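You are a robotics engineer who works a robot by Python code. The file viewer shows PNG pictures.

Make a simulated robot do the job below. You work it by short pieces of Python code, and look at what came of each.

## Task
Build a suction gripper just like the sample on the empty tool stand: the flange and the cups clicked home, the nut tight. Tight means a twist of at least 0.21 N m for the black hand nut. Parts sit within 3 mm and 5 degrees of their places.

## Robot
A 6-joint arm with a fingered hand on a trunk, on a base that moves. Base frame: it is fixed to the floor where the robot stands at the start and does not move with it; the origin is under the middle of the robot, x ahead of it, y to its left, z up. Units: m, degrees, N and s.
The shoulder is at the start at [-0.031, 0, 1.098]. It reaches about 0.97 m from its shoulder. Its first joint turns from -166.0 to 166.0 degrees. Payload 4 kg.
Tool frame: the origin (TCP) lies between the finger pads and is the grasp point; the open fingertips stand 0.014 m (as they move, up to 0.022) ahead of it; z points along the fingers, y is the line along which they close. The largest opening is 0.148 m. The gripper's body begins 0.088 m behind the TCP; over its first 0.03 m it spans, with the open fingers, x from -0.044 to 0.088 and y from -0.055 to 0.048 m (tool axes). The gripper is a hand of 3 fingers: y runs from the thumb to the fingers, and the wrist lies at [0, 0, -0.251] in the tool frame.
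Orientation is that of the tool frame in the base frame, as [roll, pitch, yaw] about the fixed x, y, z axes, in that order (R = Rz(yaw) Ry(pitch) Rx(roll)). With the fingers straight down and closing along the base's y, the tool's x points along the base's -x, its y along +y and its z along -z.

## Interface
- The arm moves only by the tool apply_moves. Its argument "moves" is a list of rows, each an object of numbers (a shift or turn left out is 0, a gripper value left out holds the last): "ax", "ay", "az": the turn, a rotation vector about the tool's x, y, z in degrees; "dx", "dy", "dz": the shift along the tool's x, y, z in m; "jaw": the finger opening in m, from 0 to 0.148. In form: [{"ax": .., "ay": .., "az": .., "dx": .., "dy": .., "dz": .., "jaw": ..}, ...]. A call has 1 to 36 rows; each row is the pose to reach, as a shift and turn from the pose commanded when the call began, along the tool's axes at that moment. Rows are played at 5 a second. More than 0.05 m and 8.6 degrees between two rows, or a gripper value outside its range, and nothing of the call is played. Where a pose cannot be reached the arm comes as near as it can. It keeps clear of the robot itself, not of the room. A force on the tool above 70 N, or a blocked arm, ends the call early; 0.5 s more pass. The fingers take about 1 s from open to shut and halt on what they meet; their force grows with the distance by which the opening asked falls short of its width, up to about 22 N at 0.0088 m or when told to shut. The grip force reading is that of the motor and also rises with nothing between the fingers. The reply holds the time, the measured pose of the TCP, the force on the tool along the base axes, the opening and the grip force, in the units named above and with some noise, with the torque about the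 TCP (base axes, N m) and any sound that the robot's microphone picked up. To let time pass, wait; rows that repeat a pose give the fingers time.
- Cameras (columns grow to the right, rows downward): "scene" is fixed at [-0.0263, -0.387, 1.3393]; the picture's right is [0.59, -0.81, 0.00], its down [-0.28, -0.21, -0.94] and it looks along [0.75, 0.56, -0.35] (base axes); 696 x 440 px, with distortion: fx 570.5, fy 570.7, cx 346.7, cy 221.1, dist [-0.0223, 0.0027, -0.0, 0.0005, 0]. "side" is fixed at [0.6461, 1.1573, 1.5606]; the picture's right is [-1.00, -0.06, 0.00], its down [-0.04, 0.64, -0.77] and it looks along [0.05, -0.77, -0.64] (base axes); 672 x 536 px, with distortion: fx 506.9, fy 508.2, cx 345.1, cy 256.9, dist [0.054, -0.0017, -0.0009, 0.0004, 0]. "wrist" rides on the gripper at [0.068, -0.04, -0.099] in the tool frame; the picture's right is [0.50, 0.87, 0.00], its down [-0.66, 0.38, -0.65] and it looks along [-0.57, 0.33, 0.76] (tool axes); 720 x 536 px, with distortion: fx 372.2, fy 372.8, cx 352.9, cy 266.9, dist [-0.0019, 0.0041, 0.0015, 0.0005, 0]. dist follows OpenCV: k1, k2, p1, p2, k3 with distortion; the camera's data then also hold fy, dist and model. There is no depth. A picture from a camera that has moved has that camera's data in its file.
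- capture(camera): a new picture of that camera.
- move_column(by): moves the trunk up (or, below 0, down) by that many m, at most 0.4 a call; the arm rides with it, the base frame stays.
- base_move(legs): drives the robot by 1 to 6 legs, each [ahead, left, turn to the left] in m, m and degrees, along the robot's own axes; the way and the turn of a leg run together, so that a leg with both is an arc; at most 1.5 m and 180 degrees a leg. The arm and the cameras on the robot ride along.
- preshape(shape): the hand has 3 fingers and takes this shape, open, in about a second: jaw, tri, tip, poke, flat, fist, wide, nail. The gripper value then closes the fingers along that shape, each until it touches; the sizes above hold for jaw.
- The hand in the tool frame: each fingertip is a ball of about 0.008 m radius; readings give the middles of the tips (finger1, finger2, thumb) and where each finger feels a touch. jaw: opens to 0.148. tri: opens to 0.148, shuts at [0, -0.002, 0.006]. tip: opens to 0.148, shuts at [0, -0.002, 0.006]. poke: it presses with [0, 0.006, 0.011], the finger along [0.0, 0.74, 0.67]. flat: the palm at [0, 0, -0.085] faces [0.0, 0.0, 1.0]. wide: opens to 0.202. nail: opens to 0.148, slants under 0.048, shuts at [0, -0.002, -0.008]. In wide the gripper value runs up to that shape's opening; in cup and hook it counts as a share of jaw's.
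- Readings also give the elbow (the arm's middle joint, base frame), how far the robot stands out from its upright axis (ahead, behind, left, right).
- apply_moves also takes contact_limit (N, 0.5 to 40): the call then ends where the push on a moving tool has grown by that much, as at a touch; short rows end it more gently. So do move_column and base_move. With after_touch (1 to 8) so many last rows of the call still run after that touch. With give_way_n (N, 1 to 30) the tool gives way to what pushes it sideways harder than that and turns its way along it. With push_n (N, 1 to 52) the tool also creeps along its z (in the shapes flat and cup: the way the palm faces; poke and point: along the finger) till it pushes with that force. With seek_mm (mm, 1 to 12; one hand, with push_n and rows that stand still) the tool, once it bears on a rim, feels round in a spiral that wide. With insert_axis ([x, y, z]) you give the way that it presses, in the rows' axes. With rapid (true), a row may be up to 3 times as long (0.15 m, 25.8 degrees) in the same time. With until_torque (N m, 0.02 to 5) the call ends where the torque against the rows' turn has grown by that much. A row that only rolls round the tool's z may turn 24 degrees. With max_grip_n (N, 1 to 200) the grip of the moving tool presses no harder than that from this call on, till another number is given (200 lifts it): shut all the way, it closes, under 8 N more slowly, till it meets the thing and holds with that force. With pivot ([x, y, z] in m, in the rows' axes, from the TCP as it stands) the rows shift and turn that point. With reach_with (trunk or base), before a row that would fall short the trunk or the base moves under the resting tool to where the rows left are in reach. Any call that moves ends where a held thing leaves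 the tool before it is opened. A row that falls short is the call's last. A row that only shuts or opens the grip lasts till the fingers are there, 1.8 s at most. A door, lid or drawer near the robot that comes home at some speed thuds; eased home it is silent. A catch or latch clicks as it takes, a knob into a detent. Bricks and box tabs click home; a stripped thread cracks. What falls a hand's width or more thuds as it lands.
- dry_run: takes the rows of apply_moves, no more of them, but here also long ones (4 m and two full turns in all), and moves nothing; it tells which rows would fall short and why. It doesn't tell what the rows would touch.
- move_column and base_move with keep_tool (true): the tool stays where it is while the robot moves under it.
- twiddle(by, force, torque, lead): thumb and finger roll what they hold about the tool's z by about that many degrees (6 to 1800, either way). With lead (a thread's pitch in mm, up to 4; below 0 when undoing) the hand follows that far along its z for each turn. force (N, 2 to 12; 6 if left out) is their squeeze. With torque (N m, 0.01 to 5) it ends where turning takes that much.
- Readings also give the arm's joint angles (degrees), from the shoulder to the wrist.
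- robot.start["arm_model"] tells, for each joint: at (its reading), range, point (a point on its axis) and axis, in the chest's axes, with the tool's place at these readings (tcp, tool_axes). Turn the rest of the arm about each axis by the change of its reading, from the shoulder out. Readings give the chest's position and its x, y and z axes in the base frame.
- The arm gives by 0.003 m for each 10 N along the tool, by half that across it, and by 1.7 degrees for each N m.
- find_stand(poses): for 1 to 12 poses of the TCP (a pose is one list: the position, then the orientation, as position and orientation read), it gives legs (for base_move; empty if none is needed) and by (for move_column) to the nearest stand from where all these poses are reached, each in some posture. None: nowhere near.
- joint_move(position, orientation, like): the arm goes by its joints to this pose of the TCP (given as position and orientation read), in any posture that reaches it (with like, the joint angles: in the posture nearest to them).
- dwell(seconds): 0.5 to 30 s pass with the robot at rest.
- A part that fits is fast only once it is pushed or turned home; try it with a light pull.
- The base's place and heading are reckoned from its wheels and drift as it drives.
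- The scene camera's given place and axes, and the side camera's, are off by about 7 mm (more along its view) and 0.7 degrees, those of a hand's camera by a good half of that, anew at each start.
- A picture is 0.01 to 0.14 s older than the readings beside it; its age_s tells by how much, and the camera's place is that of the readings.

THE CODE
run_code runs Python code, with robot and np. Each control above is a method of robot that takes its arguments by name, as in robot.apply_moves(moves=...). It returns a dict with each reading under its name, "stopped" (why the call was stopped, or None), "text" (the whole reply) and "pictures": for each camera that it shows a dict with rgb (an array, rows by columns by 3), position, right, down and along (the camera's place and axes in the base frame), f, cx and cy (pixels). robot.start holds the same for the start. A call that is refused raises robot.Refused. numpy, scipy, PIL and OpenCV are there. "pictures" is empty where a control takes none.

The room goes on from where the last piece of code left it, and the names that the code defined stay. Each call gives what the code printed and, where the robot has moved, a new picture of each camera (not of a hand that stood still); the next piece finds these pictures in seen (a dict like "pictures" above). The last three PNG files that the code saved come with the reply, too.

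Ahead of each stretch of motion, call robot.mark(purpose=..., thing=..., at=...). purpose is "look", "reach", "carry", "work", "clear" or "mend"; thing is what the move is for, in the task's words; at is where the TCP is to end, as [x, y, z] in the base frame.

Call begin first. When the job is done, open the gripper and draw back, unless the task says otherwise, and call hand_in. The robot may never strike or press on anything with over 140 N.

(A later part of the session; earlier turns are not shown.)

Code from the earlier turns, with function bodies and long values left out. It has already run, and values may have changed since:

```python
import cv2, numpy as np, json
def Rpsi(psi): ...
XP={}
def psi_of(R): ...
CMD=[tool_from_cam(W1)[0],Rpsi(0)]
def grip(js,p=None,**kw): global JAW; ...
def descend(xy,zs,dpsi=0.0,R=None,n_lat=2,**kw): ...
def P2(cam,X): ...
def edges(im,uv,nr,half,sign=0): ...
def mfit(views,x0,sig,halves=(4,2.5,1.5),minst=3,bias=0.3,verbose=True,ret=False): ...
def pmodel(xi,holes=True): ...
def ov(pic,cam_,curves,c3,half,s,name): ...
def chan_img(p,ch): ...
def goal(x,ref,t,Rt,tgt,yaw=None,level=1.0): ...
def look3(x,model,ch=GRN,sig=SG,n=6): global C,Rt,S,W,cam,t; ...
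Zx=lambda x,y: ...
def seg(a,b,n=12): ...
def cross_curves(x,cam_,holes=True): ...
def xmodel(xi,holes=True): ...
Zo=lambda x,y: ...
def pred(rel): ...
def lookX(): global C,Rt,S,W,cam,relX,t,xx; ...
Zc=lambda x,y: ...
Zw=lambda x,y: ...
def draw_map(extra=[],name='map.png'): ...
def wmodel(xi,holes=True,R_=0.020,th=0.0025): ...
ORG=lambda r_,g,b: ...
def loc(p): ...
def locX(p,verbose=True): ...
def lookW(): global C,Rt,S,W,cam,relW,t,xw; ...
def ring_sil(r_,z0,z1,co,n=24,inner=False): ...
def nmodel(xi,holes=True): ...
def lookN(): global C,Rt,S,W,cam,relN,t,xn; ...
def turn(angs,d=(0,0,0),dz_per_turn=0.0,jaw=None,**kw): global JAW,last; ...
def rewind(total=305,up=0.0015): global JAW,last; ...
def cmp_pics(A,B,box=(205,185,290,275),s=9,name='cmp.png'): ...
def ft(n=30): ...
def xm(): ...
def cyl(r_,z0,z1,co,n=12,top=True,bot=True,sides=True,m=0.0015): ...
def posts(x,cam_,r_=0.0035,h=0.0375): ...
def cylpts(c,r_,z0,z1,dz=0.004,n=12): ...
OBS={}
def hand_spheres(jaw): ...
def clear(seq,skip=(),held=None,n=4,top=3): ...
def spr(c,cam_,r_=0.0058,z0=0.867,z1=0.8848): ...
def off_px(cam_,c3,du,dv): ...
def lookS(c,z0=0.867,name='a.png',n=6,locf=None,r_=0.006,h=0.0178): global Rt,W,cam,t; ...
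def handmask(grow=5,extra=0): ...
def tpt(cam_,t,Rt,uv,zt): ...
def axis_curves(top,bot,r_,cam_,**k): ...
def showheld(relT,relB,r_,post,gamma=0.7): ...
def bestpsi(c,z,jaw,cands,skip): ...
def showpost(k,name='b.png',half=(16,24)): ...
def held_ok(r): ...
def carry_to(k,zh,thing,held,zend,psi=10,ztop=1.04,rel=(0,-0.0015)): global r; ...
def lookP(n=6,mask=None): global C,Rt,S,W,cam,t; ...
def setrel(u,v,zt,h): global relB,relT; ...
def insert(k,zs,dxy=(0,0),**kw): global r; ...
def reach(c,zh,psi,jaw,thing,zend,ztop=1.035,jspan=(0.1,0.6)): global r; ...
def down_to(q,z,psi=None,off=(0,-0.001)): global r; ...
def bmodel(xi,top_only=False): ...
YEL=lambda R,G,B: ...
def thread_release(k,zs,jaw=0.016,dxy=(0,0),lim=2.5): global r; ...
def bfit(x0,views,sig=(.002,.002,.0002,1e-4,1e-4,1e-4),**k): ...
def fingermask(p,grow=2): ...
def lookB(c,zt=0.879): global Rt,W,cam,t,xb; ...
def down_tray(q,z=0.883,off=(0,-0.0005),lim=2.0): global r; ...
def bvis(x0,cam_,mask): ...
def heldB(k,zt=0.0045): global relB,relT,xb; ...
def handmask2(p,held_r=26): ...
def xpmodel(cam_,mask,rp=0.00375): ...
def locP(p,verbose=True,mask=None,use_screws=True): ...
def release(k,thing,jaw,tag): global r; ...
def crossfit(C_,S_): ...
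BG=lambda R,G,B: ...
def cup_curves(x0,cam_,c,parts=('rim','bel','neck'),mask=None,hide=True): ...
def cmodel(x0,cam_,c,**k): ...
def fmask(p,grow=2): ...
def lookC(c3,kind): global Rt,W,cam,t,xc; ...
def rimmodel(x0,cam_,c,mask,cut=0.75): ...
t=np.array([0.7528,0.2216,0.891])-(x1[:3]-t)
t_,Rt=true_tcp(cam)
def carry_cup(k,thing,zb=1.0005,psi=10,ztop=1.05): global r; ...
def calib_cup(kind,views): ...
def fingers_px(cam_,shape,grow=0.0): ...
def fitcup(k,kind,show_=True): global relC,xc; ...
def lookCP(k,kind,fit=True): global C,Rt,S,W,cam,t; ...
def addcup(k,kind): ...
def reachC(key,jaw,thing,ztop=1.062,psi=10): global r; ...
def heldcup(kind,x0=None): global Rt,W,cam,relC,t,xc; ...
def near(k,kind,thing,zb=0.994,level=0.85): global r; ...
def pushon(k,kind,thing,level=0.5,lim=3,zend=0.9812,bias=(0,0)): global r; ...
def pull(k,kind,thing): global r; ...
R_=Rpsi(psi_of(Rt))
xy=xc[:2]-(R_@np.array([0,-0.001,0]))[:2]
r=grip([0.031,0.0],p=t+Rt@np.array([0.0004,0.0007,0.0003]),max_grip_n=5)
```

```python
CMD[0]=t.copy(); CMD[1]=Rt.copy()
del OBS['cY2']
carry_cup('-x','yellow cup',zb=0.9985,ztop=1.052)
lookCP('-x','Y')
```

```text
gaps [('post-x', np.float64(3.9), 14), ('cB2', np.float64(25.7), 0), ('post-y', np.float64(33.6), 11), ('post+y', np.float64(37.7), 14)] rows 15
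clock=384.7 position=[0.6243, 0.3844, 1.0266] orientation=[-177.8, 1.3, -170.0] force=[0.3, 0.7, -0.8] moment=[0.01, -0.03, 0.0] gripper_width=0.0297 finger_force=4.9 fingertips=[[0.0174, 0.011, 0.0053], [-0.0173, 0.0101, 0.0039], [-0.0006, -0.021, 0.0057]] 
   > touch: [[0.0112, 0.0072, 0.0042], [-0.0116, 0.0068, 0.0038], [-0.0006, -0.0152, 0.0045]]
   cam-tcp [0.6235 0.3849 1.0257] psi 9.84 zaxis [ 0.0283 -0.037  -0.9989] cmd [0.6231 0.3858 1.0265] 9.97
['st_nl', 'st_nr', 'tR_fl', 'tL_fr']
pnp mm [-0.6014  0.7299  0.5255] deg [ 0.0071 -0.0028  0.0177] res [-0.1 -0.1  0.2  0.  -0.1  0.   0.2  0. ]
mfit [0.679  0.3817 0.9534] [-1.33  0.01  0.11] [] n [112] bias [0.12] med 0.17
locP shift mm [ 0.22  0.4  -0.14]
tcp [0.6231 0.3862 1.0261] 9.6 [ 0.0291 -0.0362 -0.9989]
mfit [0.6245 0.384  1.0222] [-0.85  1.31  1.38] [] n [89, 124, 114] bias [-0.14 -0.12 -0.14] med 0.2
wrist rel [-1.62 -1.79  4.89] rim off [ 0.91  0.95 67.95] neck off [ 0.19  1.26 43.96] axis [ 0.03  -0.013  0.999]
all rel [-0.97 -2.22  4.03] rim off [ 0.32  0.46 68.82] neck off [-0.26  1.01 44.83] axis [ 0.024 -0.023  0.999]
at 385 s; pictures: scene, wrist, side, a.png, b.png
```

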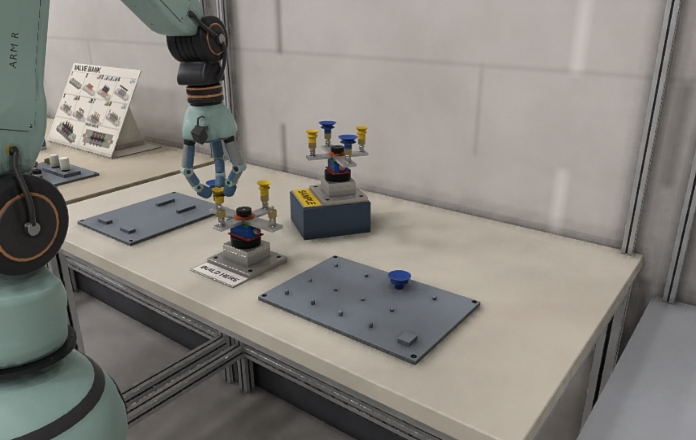

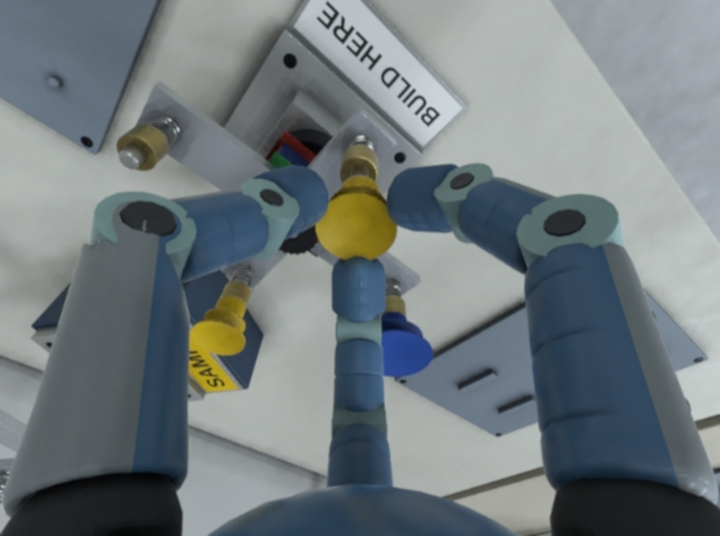

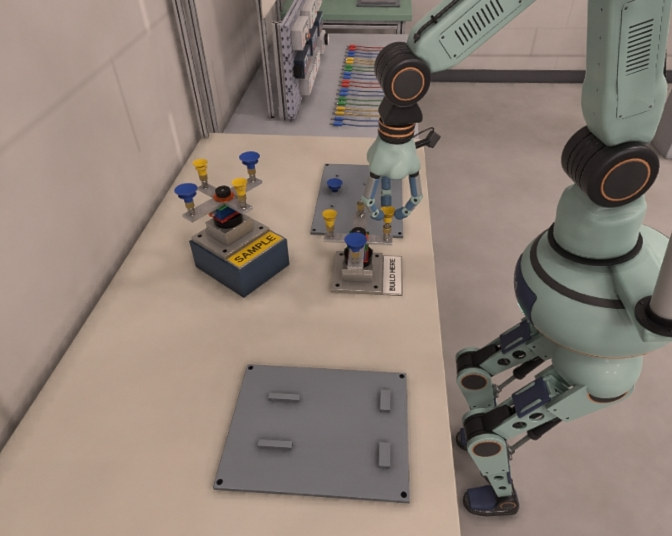

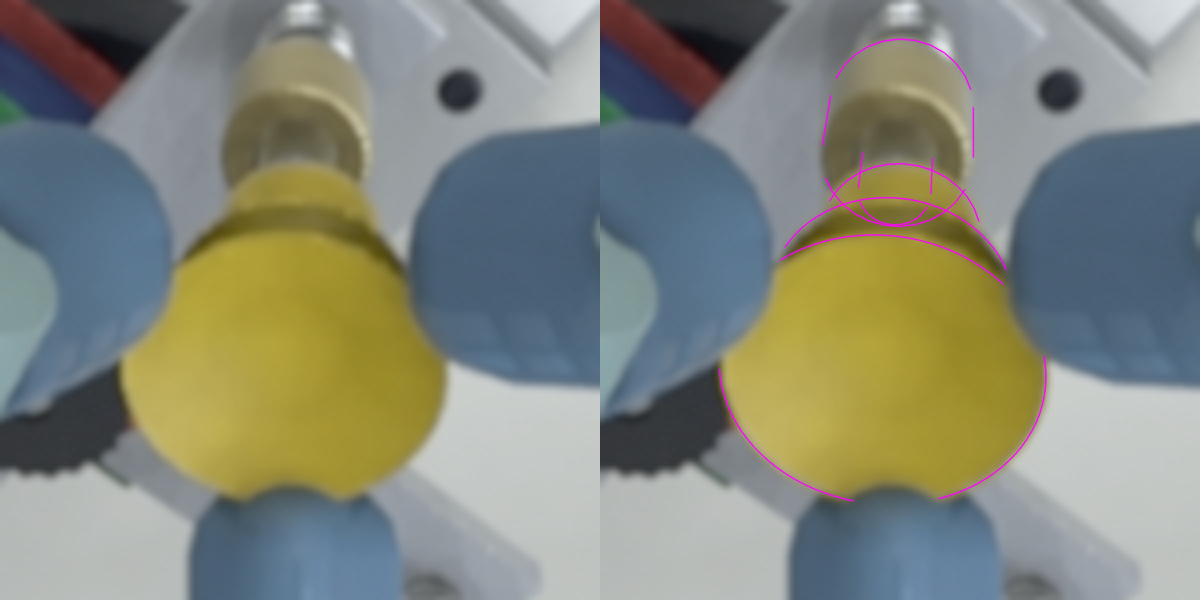

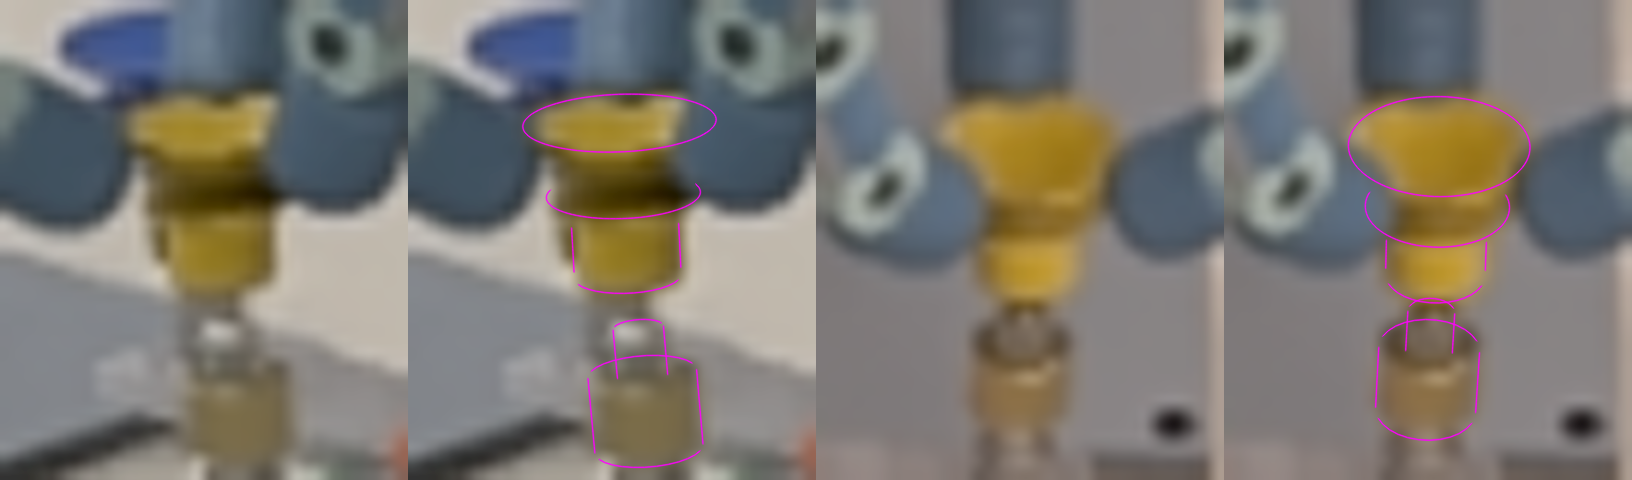

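```python
near('-x','Y','yellow cup',zb=0.9938,level=0.85)
```

```text
clock=385.4 position=[0.6244, 0.3845, 1.0232] orientation=[-176.8, 2.4, -170.0] force=[-0.2, 0.5, -0.5] moment=[-0.03, 0.0, -0.01] gripper_width=0.0297 finger_force=5.2 fingertips=[[0.0174, 0.011, 0.0053], [-0.0173, 0.0101, 0.0039], [-0.0006, -0.021, 0.0057]] 
   > touch: [[0.0108, 0.0069, 0.0035], [-0.0121, 0.0068, 0.0039], [-0.0003, -0.0146, 0.0051]]
   cam-tcp [0.6233 0.3839 1.023 ] psi 9.83 zaxis [ 0.0497 -0.0495 -0.9975] cmd [0.6228 0.3857 1.0216] 9.59
['st_nl', 'st_nr', 'tR_fl', 'sa_nl']
pnp mm [-0.3288  1.2589  0.2359] deg [ 0.0184  0.0012 -0.0347] res [ 0.1 -0.   0.3  0.1 -0.1  0.1 -0.4 -0.1]
mfit [0.679  0.3816 0.9533] [-1.35  0.02  0.08] [] n [108] bias [0.11] med 0.16
locP shift mm [ 0.23  0.49 -0.01]
tcp [0.6232 0.3858 1.0232] 9.6 [ 0.0499 -0.0487 -0.9976]
mfit [0.625  0.3838 1.0191] [-0.83  0.09  0.79] [] n [95, 124, 107] bias [-0.12 -0.03 -0.13] med 0.22
wrist rel [-1.76 -1.72  4.96] rim off [ 1.26  0.58 65.11] neck off [ 0.87  0.44 41.11] axis [0.016 0.006 1.   ]
all rel [-1.29 -2.03  4.28] rim off [ 0.81  0.23 65.78] neck off [ 0.48  0.27 41.78] axis [ 0.014 -0.002  1.   ]
at 385 s; pictures: scene, wrist, side, a.png, b.png
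```

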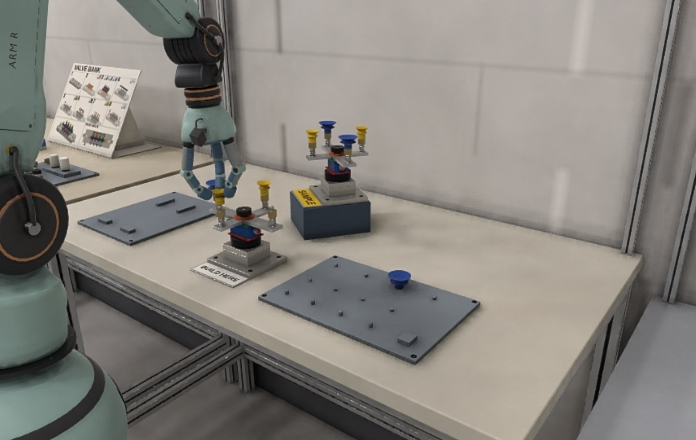

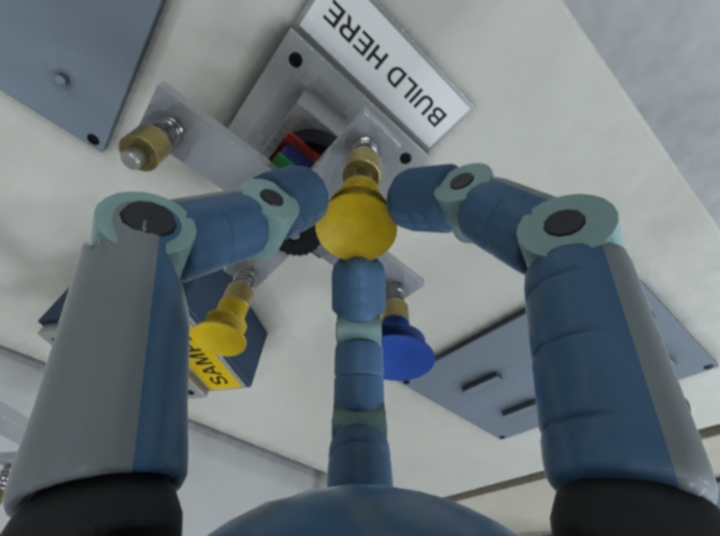

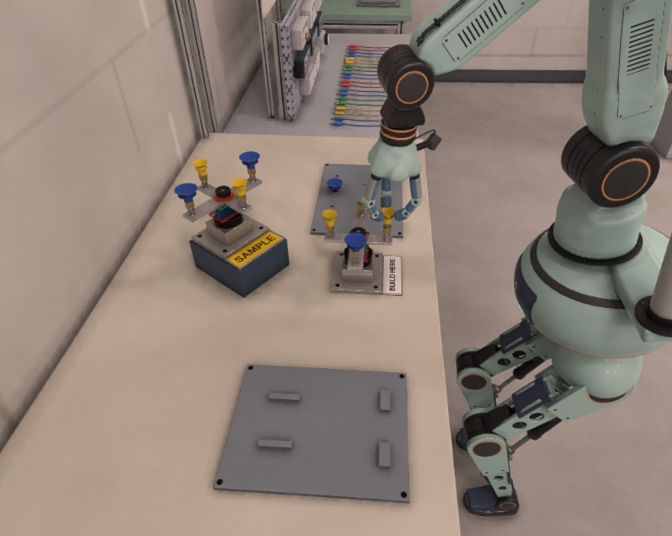

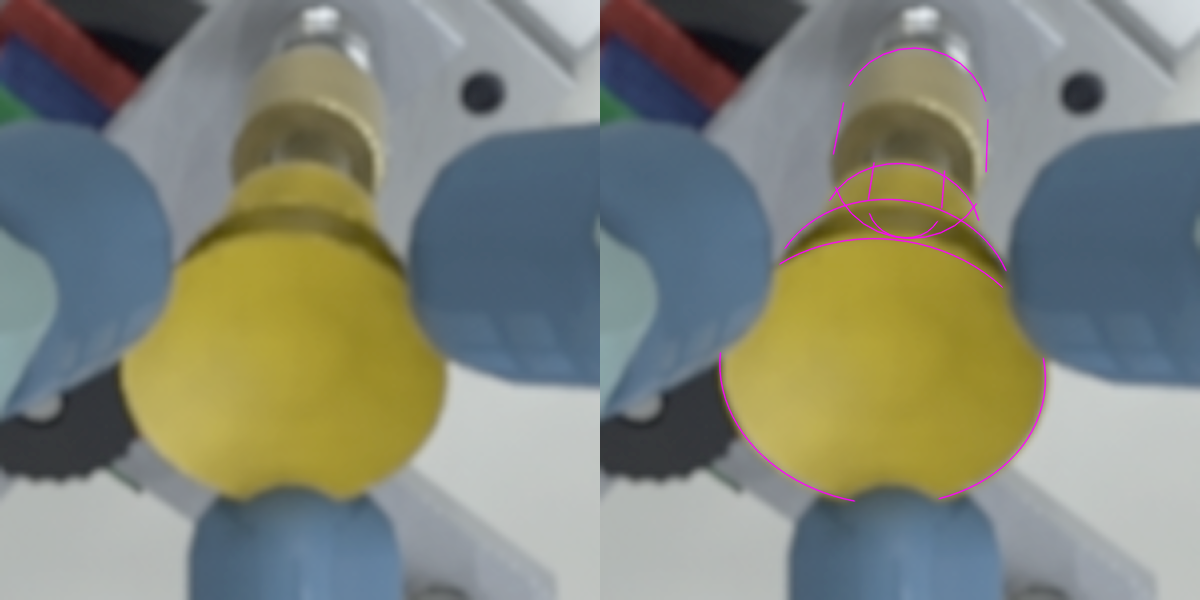

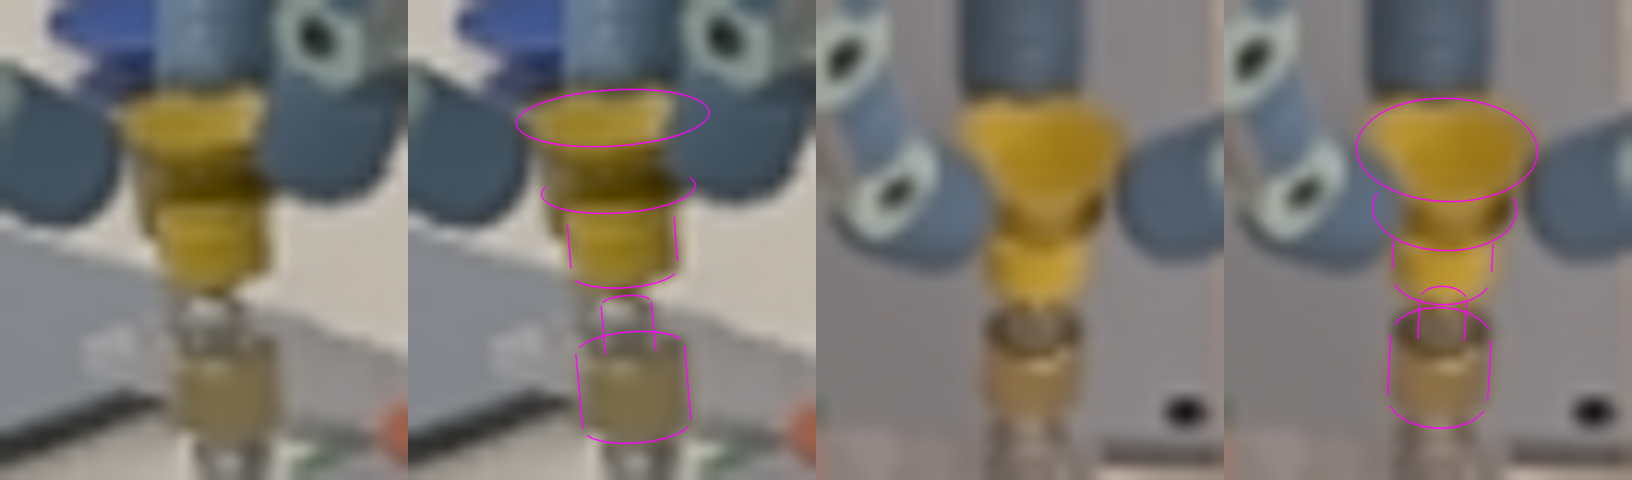

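```python
pushon('-x','Y','yellow cup',level=0.3)
```

```text
clock=387.5 position=[0.6227, 0.384, 1.0102] orientation=[-176.2, 2.6, -170.0] force=[1.1, 0.8, 0.0] moment=[0.01, 0.0, 0.02] gripper_width=0.026 finger_force=4.7 fingertips=[[0.0148, 0.0081, 0.0043], [-0.0147, 0.0091, 0.0041], [0.0001, -0.0184, 0.0042]] 
   > touch: [[0.0111, 0.0063, 0.0026], [-0.0132, 0.006, 0.0049], [-0.0005, -0.0147, 0.005]]
   > heard: snap
   > stopped in row 7: the force on the tool changed by as much as was asked; the commanded pose now lies on the row's line, as far along as the tool got
   STOPPED stopped in row 7: the force on the tool changed by as much as was asked; the commanded pose now lies on the row's line, as far along as the tool got
   cam-tcp [0.6231 0.3841 1.0109] psi 9.75 zaxis [ 0.0545 -0.0567 -0.9969] cmd [0.6226 0.3855 1.0106] 9.58
['st_nr', 'tR_fl']
pnp mm [-1.3659  1.0478  0.2119] deg [0.0069 0.0044 0.0056] res [ 0.2 -0.1 -0.1  0.1]
mfit [0.6791 0.3817 0.9533] [-1.42  0.    0.1 ] [] n [124] bias [0.13] med 0.16
locP shift mm [0.08 0.44 0.02]
tcp [0.6218 0.3857 1.0111] 9.6 [ 0.0551 -0.0558 -0.9969]
mfit [0.6246 0.3835 1.0074] [-0.79  0.48  1.91] [] n [71, 105, 85] bias [-0.09 -0.06 -0.11] med 0.23
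wrist rel [-2.56 -2.11  4.65] rim off [ 0.72  0.22 53.38] neck off [ 0.21  0.14 29.38] axis [0.021 0.004 1.   ]
all rel [-2.25 -2.41  3.95] rim off [ 0.42 -0.09 54.08] neck off [-0.38  0.11 30.09] axis [ 0.033 -0.008  0.999]
at 388 s; pictures: scene, wrist, side, a.png, b.png
```

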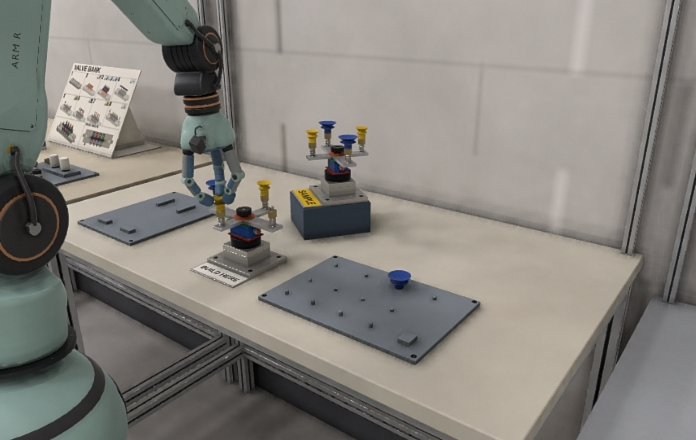

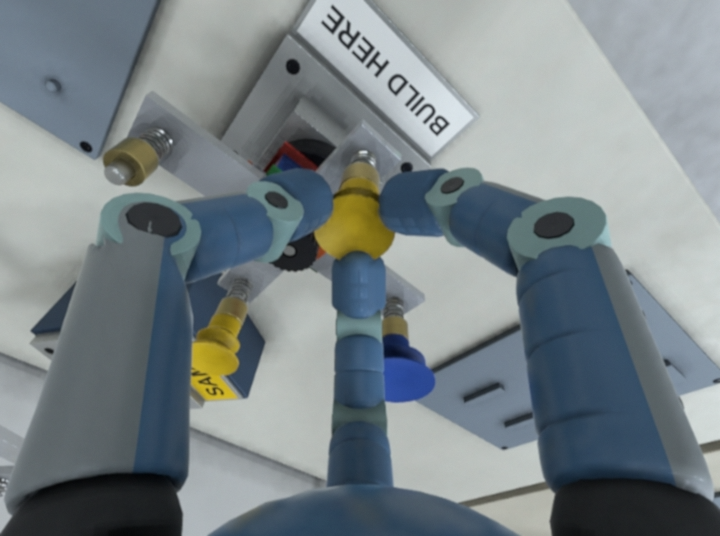

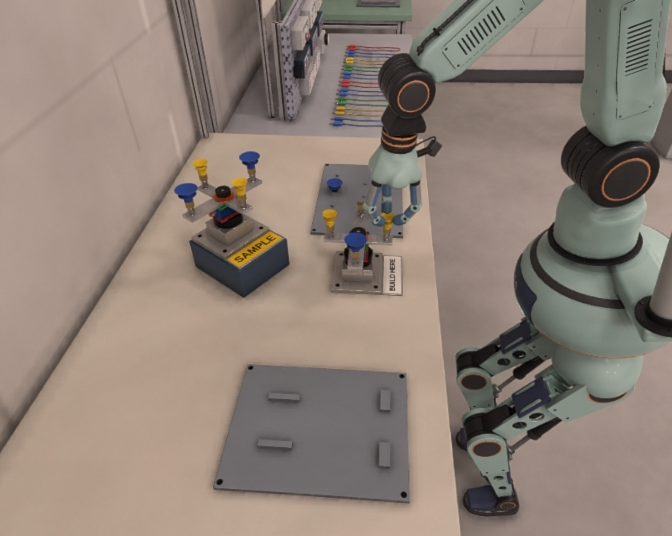

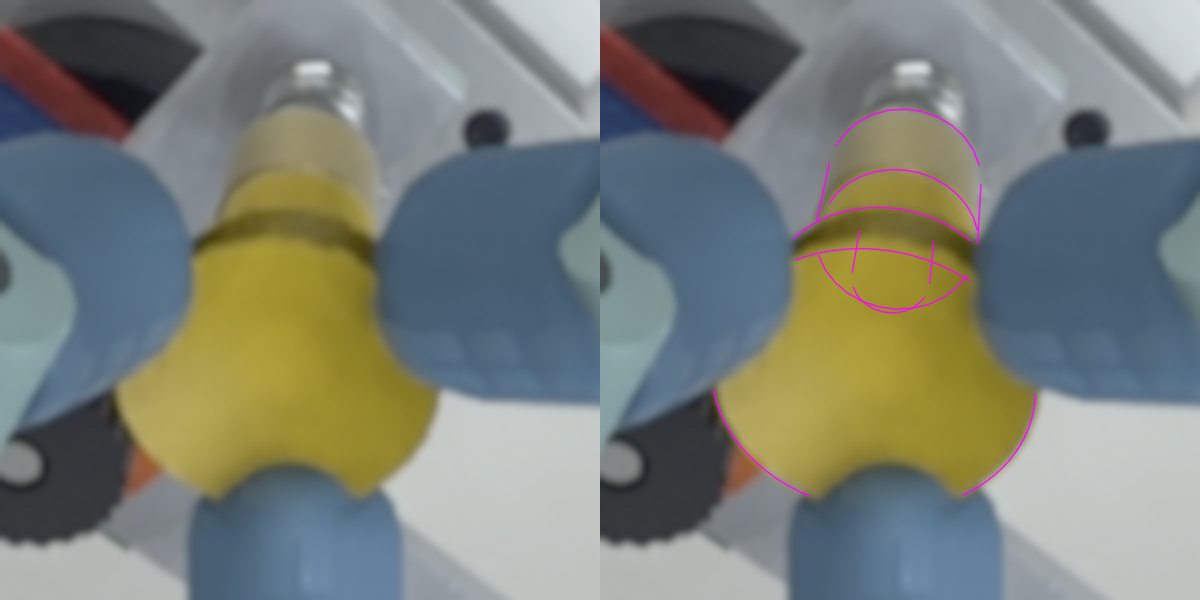

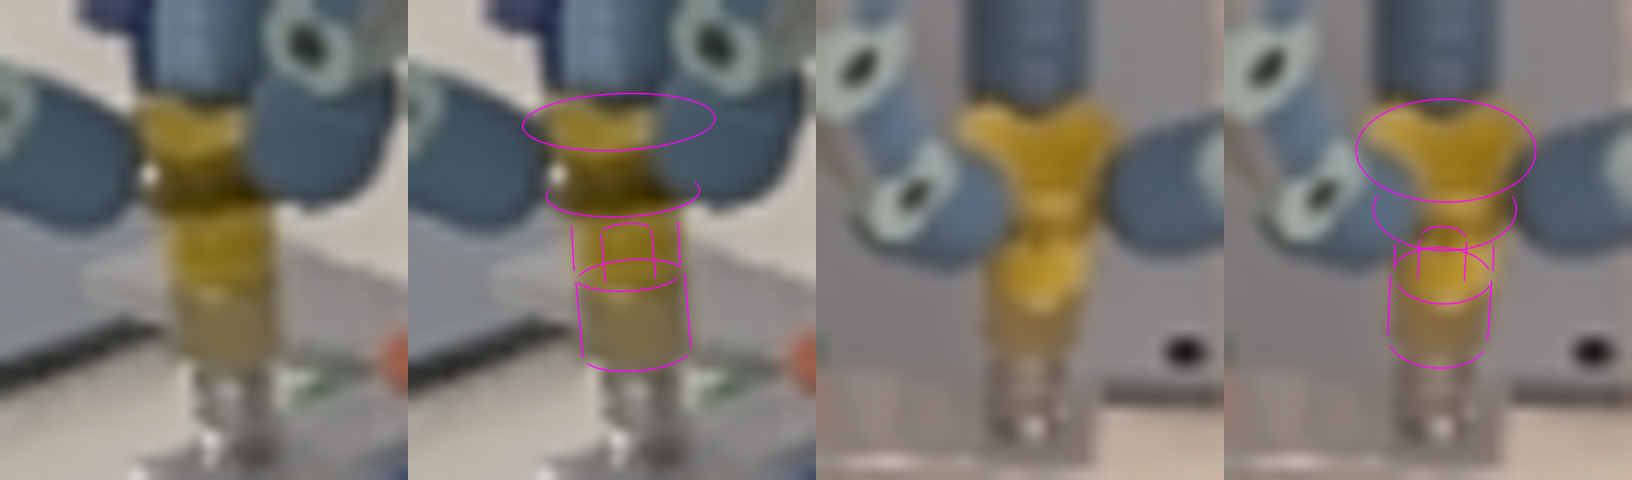

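```python
pull('-x','Y','yellow cup')
```

```text
clock=388.5 position=[0.6221, 0.3838, 1.0118] orientation=[-176.4, 2.5, -170.0] force=[-0.4, 0.4, -1.1] moment=[-0.02, 0.01, -0.03] gripper_width=0.0259 finger_force=5.0 fingertips=[[0.0148, 0.0081, 0.0043], [-0.0147, 0.0091, 0.0041], [0.0001, -0.0184, 0.0042]] 
   > touch: [[0.011, 0.0066, 0.0043], [-0.0131, 0.0058, 0.0038], [0.0001, -0.0155, 0.0052]]
   cam-tcp [0.6227 0.3847 1.0113] psi 9.79 zaxis [ 0.0539 -0.0559 -0.997 ] cmd [0.6218 0.3857 1.0133] 9.62
['st_nr', 'tR_fl']
pnp mm [-0.7726  0.3373  0.5294] deg [-0.0001 -0.0007 -0.0078] res [ 0.2  0.  -0.2  0. ]
mfit [0.6791 0.3816 0.9534] [-1.41  0.03  0.09] [] n [122] bias [0.12] med 0.16
locP shift mm [ 0.11  0.51 -0.06]
tcp [0.622  0.3857 1.0118] 9.6 [ 0.0543 -0.0557 -0.997 ]
mfit [0.6248 0.3836 1.0074] [-0.78  0.1   2.42] [] n [75, 116, 90] bias [-0.11 -0.08 -0.13] med 0.26
wrist rel [-2.69 -1.89  5.52] rim off [ 1.02  0.39 53.14] neck off [ 0.35  0.25 29.15] axis [0.028 0.006 1.   ]
all rel [-2.28 -2.27  4.59] rim off [ 0.63  0.01 54.08] neck off [-0.38  0.05 30.1 ] axis [ 0.042 -0.002  0.999]
at 389 s; pictures: scene, wrist, side, a.png, b.png
```

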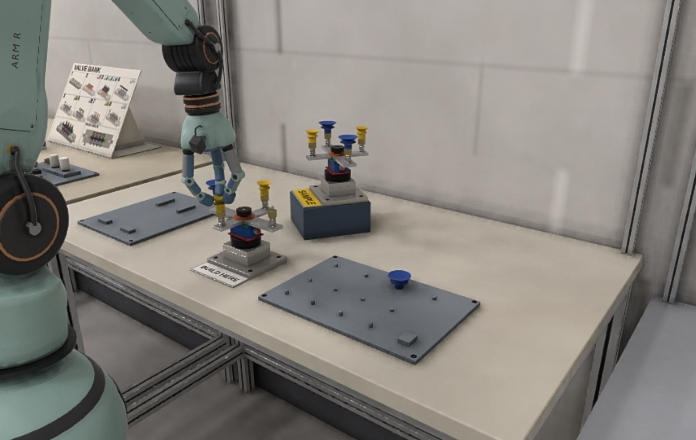

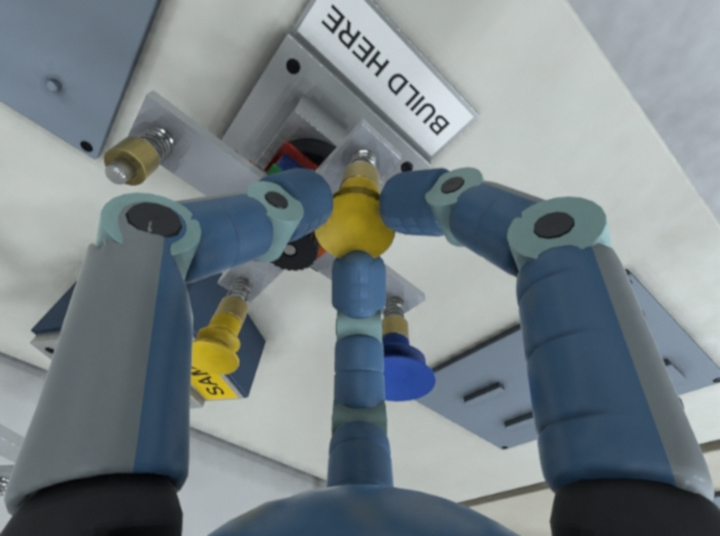

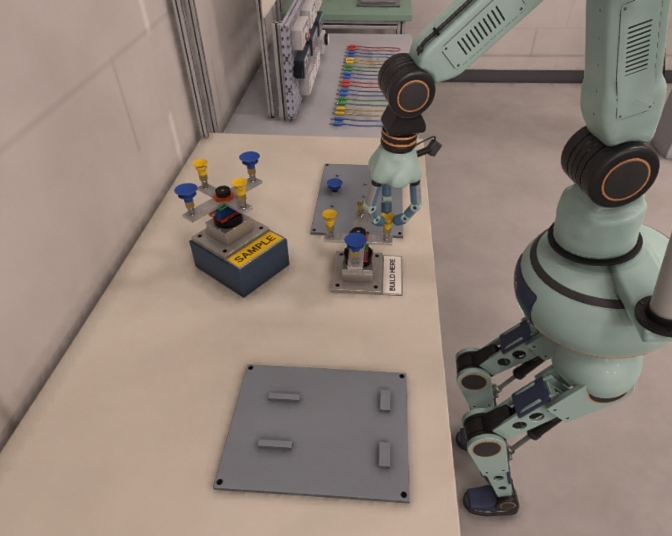

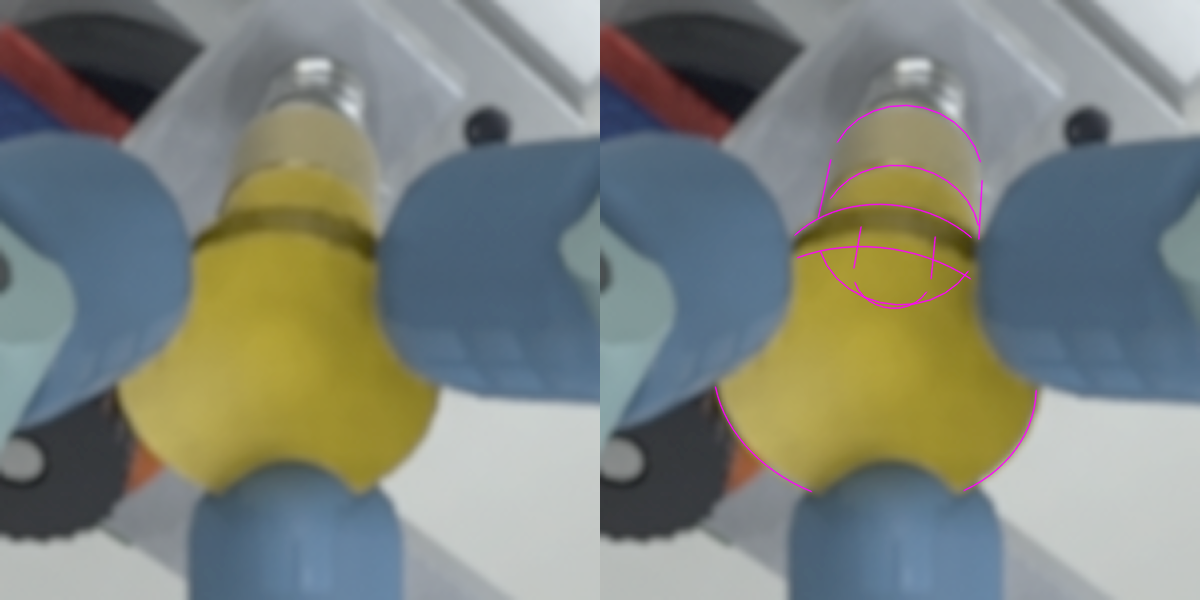

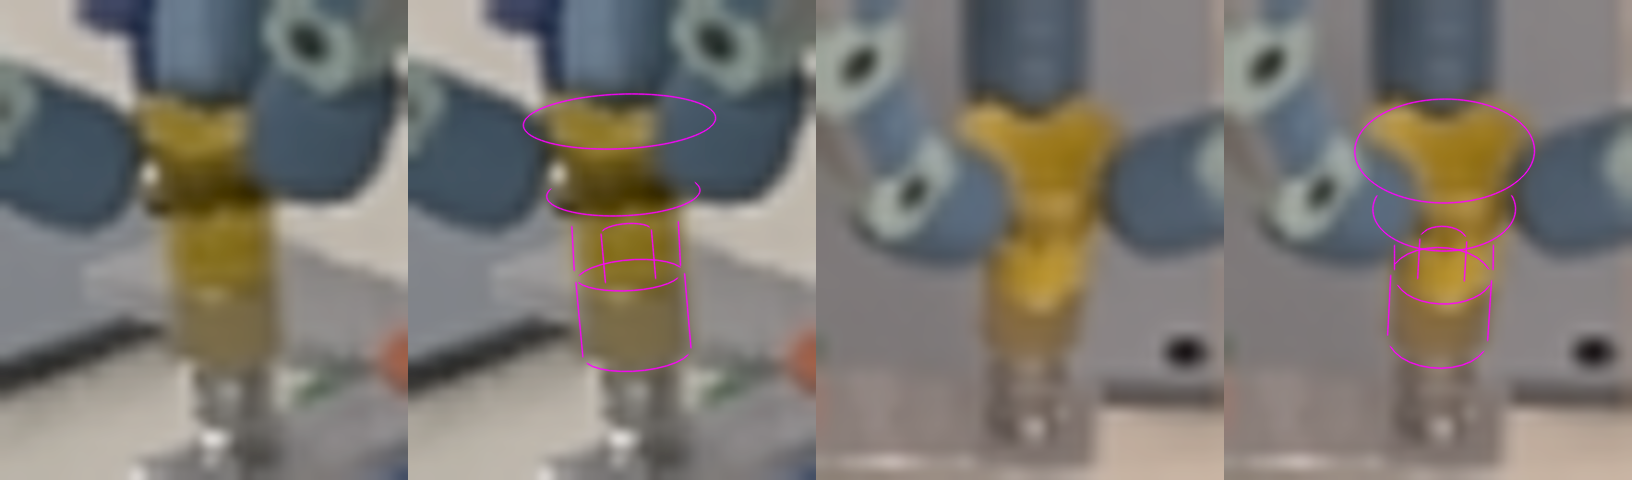

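```python
release('-x','yellow cup',0.046,'cup'); addcup('-x','Y')
assert r['gripper_width']>0.042 and 'heard' not in r['text']
reachC('cB2',0.046,'blue cup',ztop=1.055)
lookC(XP['cB2'],'B')
```

```text
clock=389.8 position=[0.6229, 0.3846, 1.0129] orientation=[-176.3, 2.6, -169.9] force=[-0.2, 0.0, 0.1] moment=[0.0, 0.03, -0.02] gripper_width=0.0465 finger_force=0.1 fingertips=[[0.0265, 0.0147, 0.0058], [-0.0265, 0.0148, 0.0061], [-0.0003, -0.0309, 0.0059]] 
   > mean force: [0.03, 0.03, -0.67]
   cam-tcp [0.6223 0.3848 1.0122] psi 9.76 zaxis [ 0.0536 -0.0559 -0.997 ] cmd [0.622  0.3857 1.0118] 9.64
gaps [('post-x', np.float64(8.7), 0), ('cB2', np.float64(15.1), 13), ('post+y', np.float64(23.9), 0), ('nut', np.float64(37.0), 0), ('post-y', np.float64(45.2), 5)] rows 14
[(np.float64(622.0), np.float64(386.0), np.float64(1018.0)), (np.float64(622.0), np.float64(386.0), np.float64(1032.0)), (np.float64(626.0), np.float64(375.0), np.float64(1049.0)), (np.float64(641.0), np.float64(341.0), np.float64(1052.0)), (np.float64(658.0), np.float64(301.0), np.float64(1051.0))]
clock=393.0 position=[0.7532, 0.0816, 0.9156] orientation=[179.9, 0.0, -169.9] force=[0.1, -0.4, -0.7] moment=[-0.02, -0.03, -0.02] gripper_width=0.0467 finger_force=0.0 fingertips=[[0.0275, 0.0166, 0.006], [-0.0265, 0.0148, 0.0061], [-0.0003, -0.0309, 0.0059]] 
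   cam-tcp [0.7549 0.0806 0.9157] psi 10.01 zaxis [ 0.0009  0.     -1.    ] cmd [0.7506 0.082  0.917 ] 10.0
['tR_fl']
pnp mm [-1.2841  0.7457  0.4499] deg [0.0114 0.0052 0.0144] res [0.1 0. ]
mfit [0.7514 0.0811 0.891 ] [-0.  0. -0.] [] n [85] bias [0.17] med 0.14
tcp [0.7536 0.0814 0.9161] 10.0 [ 0.0008  0.0002 -1.    ] part in tool mm [ 2.26  0.05 25.09]
at 393 s; pictures: scene, wrist, side, a.png
```

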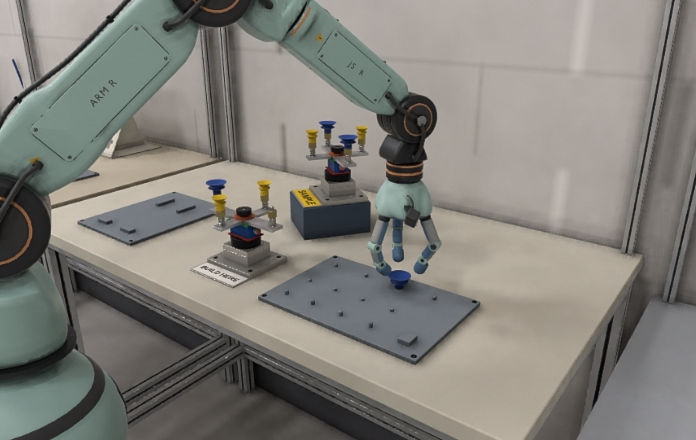

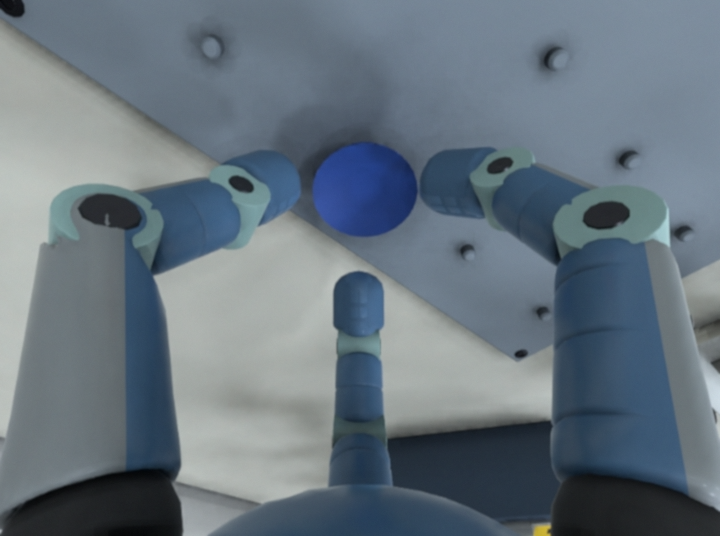

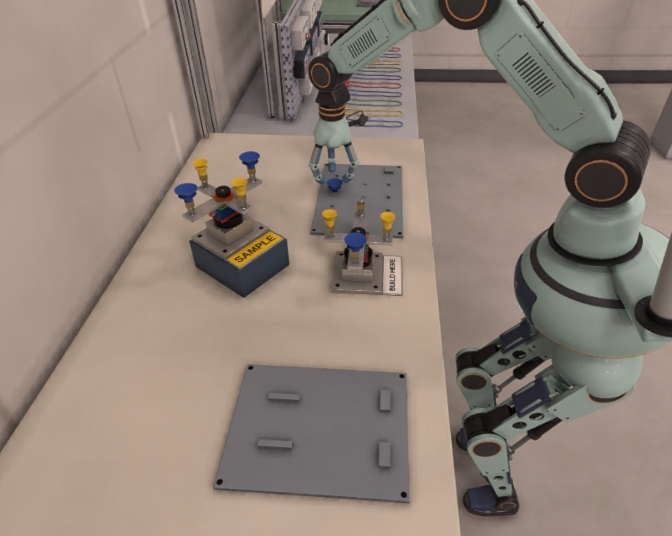

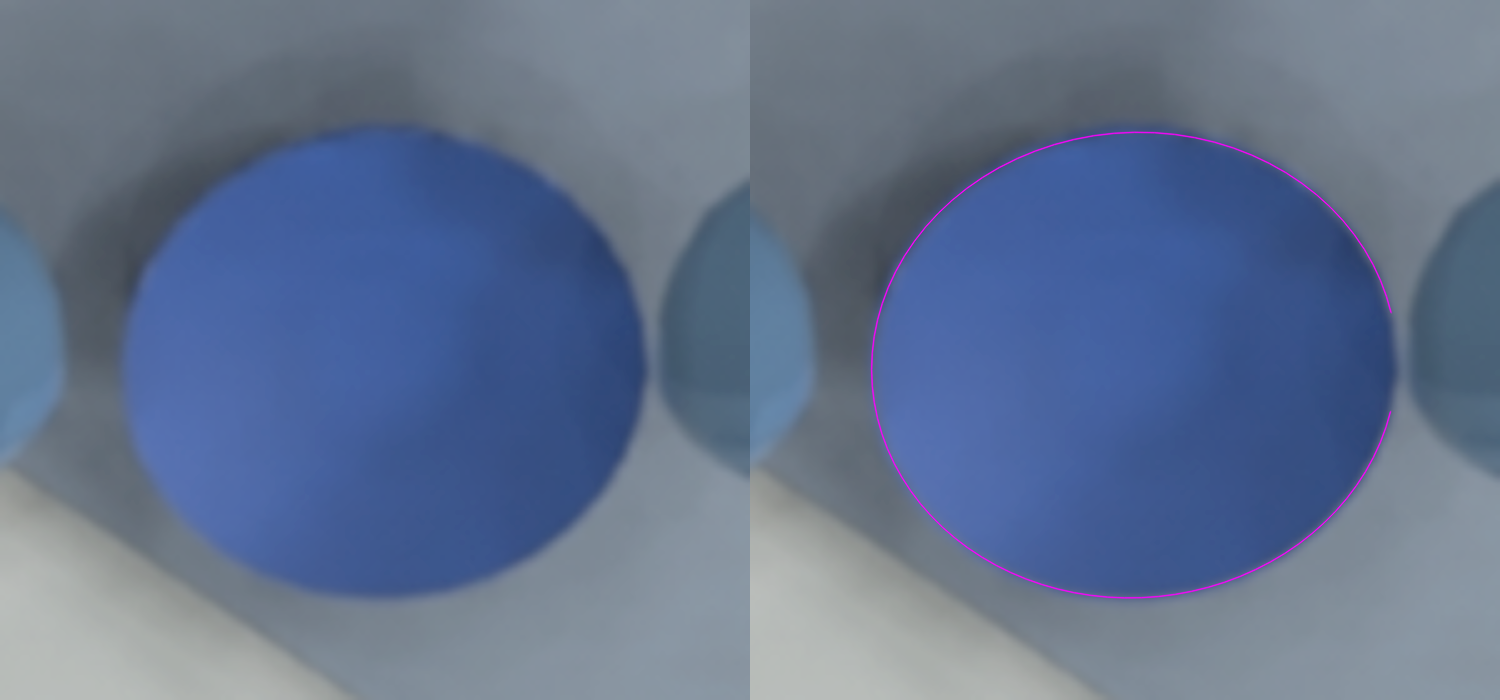

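```python
CMD[0]=t.copy(); CMD[1]=Rt.copy(); R_=Rpsi(psi_of(Rt))
xy=xc[:2]-(R_@np.array([0,-0.0005,0]))[:2]
r=descend(xy,[t[2]-0.003,t[2]-0.009,t[2]-0.016,0.8965,0.8955],R=R_,n_lat=2)
lookC(xc,'B')
```

```text
clock=394.2 position=[0.7512, 0.0828, 0.8963] orientation=[180.0, 0.0, -169.9] force=[-0.1, -0.8, -0.8] moment=[0.0, 0.01, 0.01] gripper_width=0.0467 finger_force=0.1 fingertips=[[0.0275, 0.0166, 0.006], [-0.0265, 0.0148, 0.0061], [-0.0003, -0.0309, 0.0059]] 
   cam-tcp [0.7524 0.0816 0.8954] psi 9.98 zaxis [ 0.0023 -0.0011 -1.    ] cmd [0.7513 0.0815 0.8955] 10.02
mfit [0.7525 0.0793 0.8908] [-0.  0. -0.] [] n [80] bias [-0.1] med 0.18
tcp [0.7524 0.0816 0.8954] 10.0 [ 0.0023 -0.0011 -1.    ] part in tool mm [ 0.3  -2.2   4.54]
at 394 s; pictures: scene, wrist, side, a.png
```

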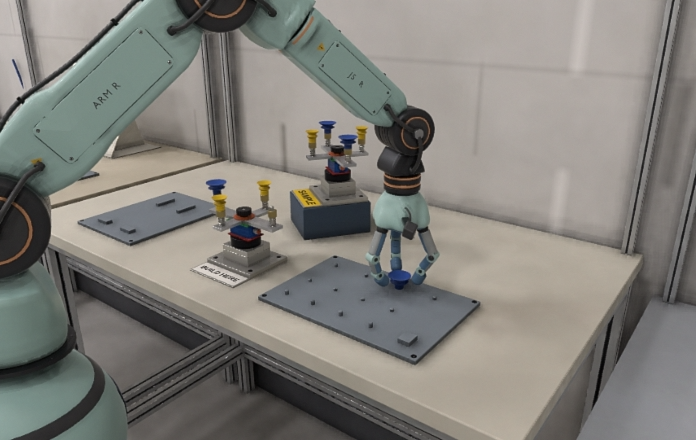

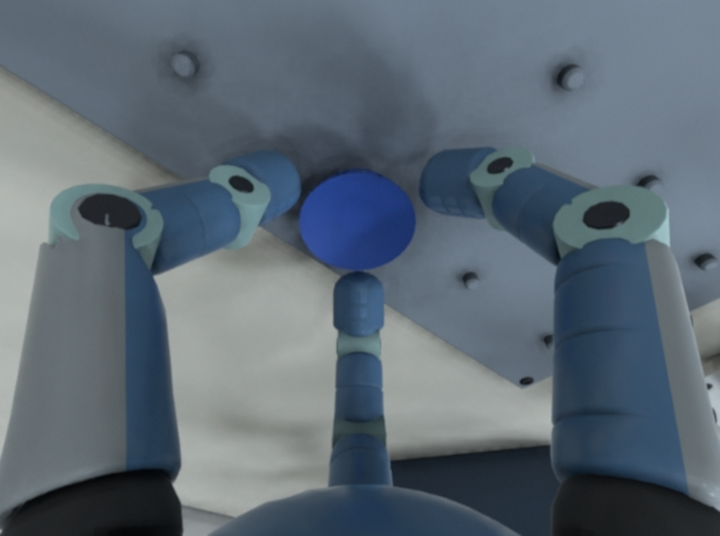

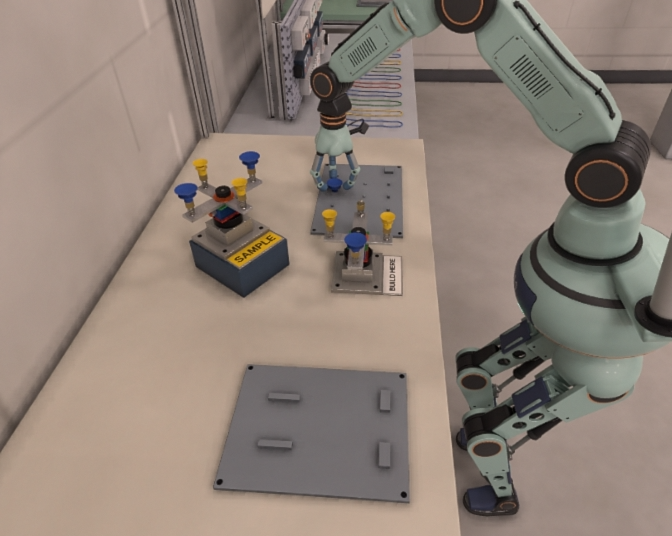

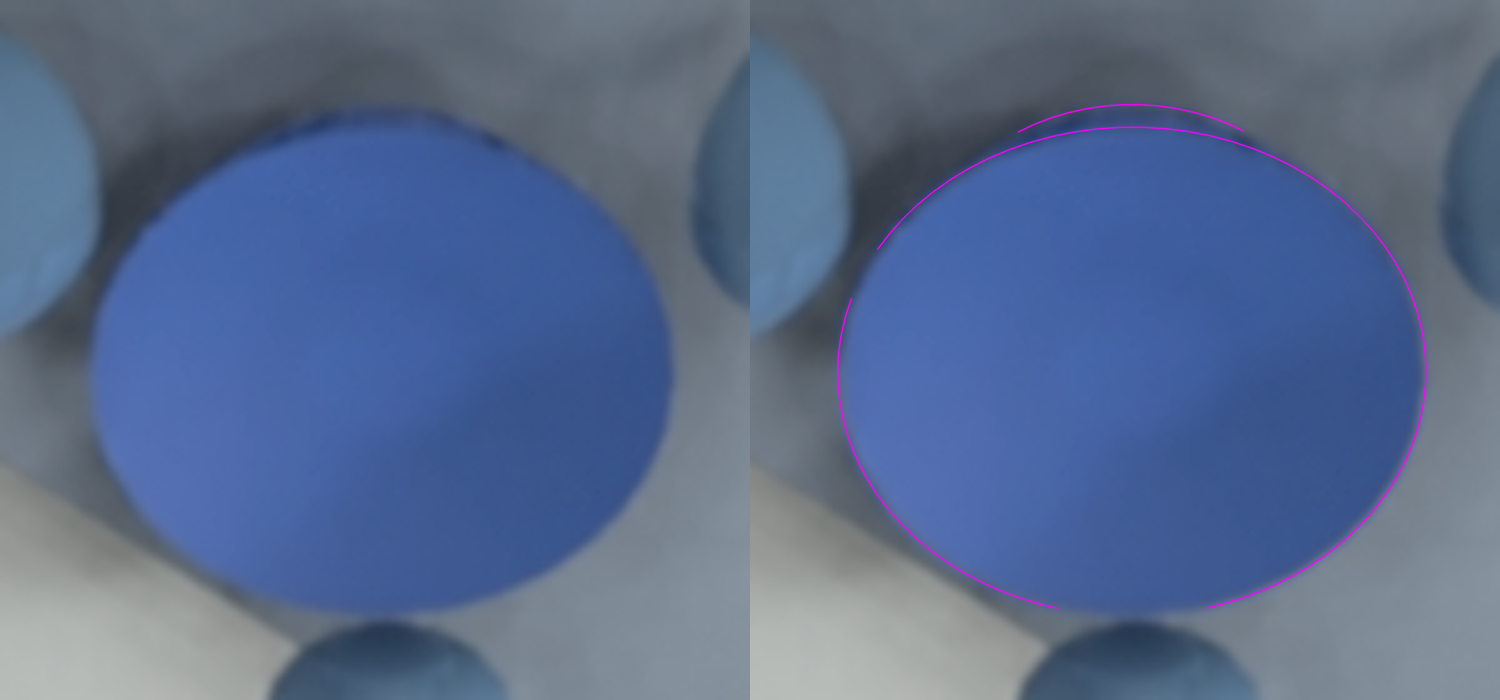

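```python
dcor=np.array([0.7514,0.0811,0.891])-xc[:3]
CMD[0]=t+dcor; CMD[1]=Rt.copy()
r=grip([0.041,0.0],p=CMD[0]+Rt@np.array([0.0003,-0.0012,0.0]),max_grip_n=5)
heldcup('B')
```

```text
clock=395.3 position=[0.751, 0.0808, 0.8975] orientation=[180.0, 0.0, -169.9] force=[0.5, -0.5, 0.9] moment=[0.01, -0.02, -0.01] gripper_width=0.0377 finger_force=5.0 fingertips=[[0.0236, 0.0137, 0.0055], [-0.0228, 0.0128, 0.0061], [0.0004, -0.0249, 0.0057]] 
   > touch: [[0.0187, 0.0112, 0.005], [-0.0169, 0.0094, 0.0058], [-0.0002, -0.0171, 0.0042]]
   cam-tcp [0.7509 0.0809 0.8953] psi 10.06 zaxis [ 0.0011 -0.0004 -1.    ] cmd [0.7512 0.0821 0.8955] 9.98
['st_fr']
pnp mm [0.1671 0.3319 1.2246] deg [ 0.018  -0.0023 -0.0027] res [0.  0.1]
tcp [0.751  0.0813 0.8966] rel [-0.14  0.14  4.75] axis [-0.015  0.022  1.   ]
at 395 s; pictures: scene, wrist, side, a.png
```

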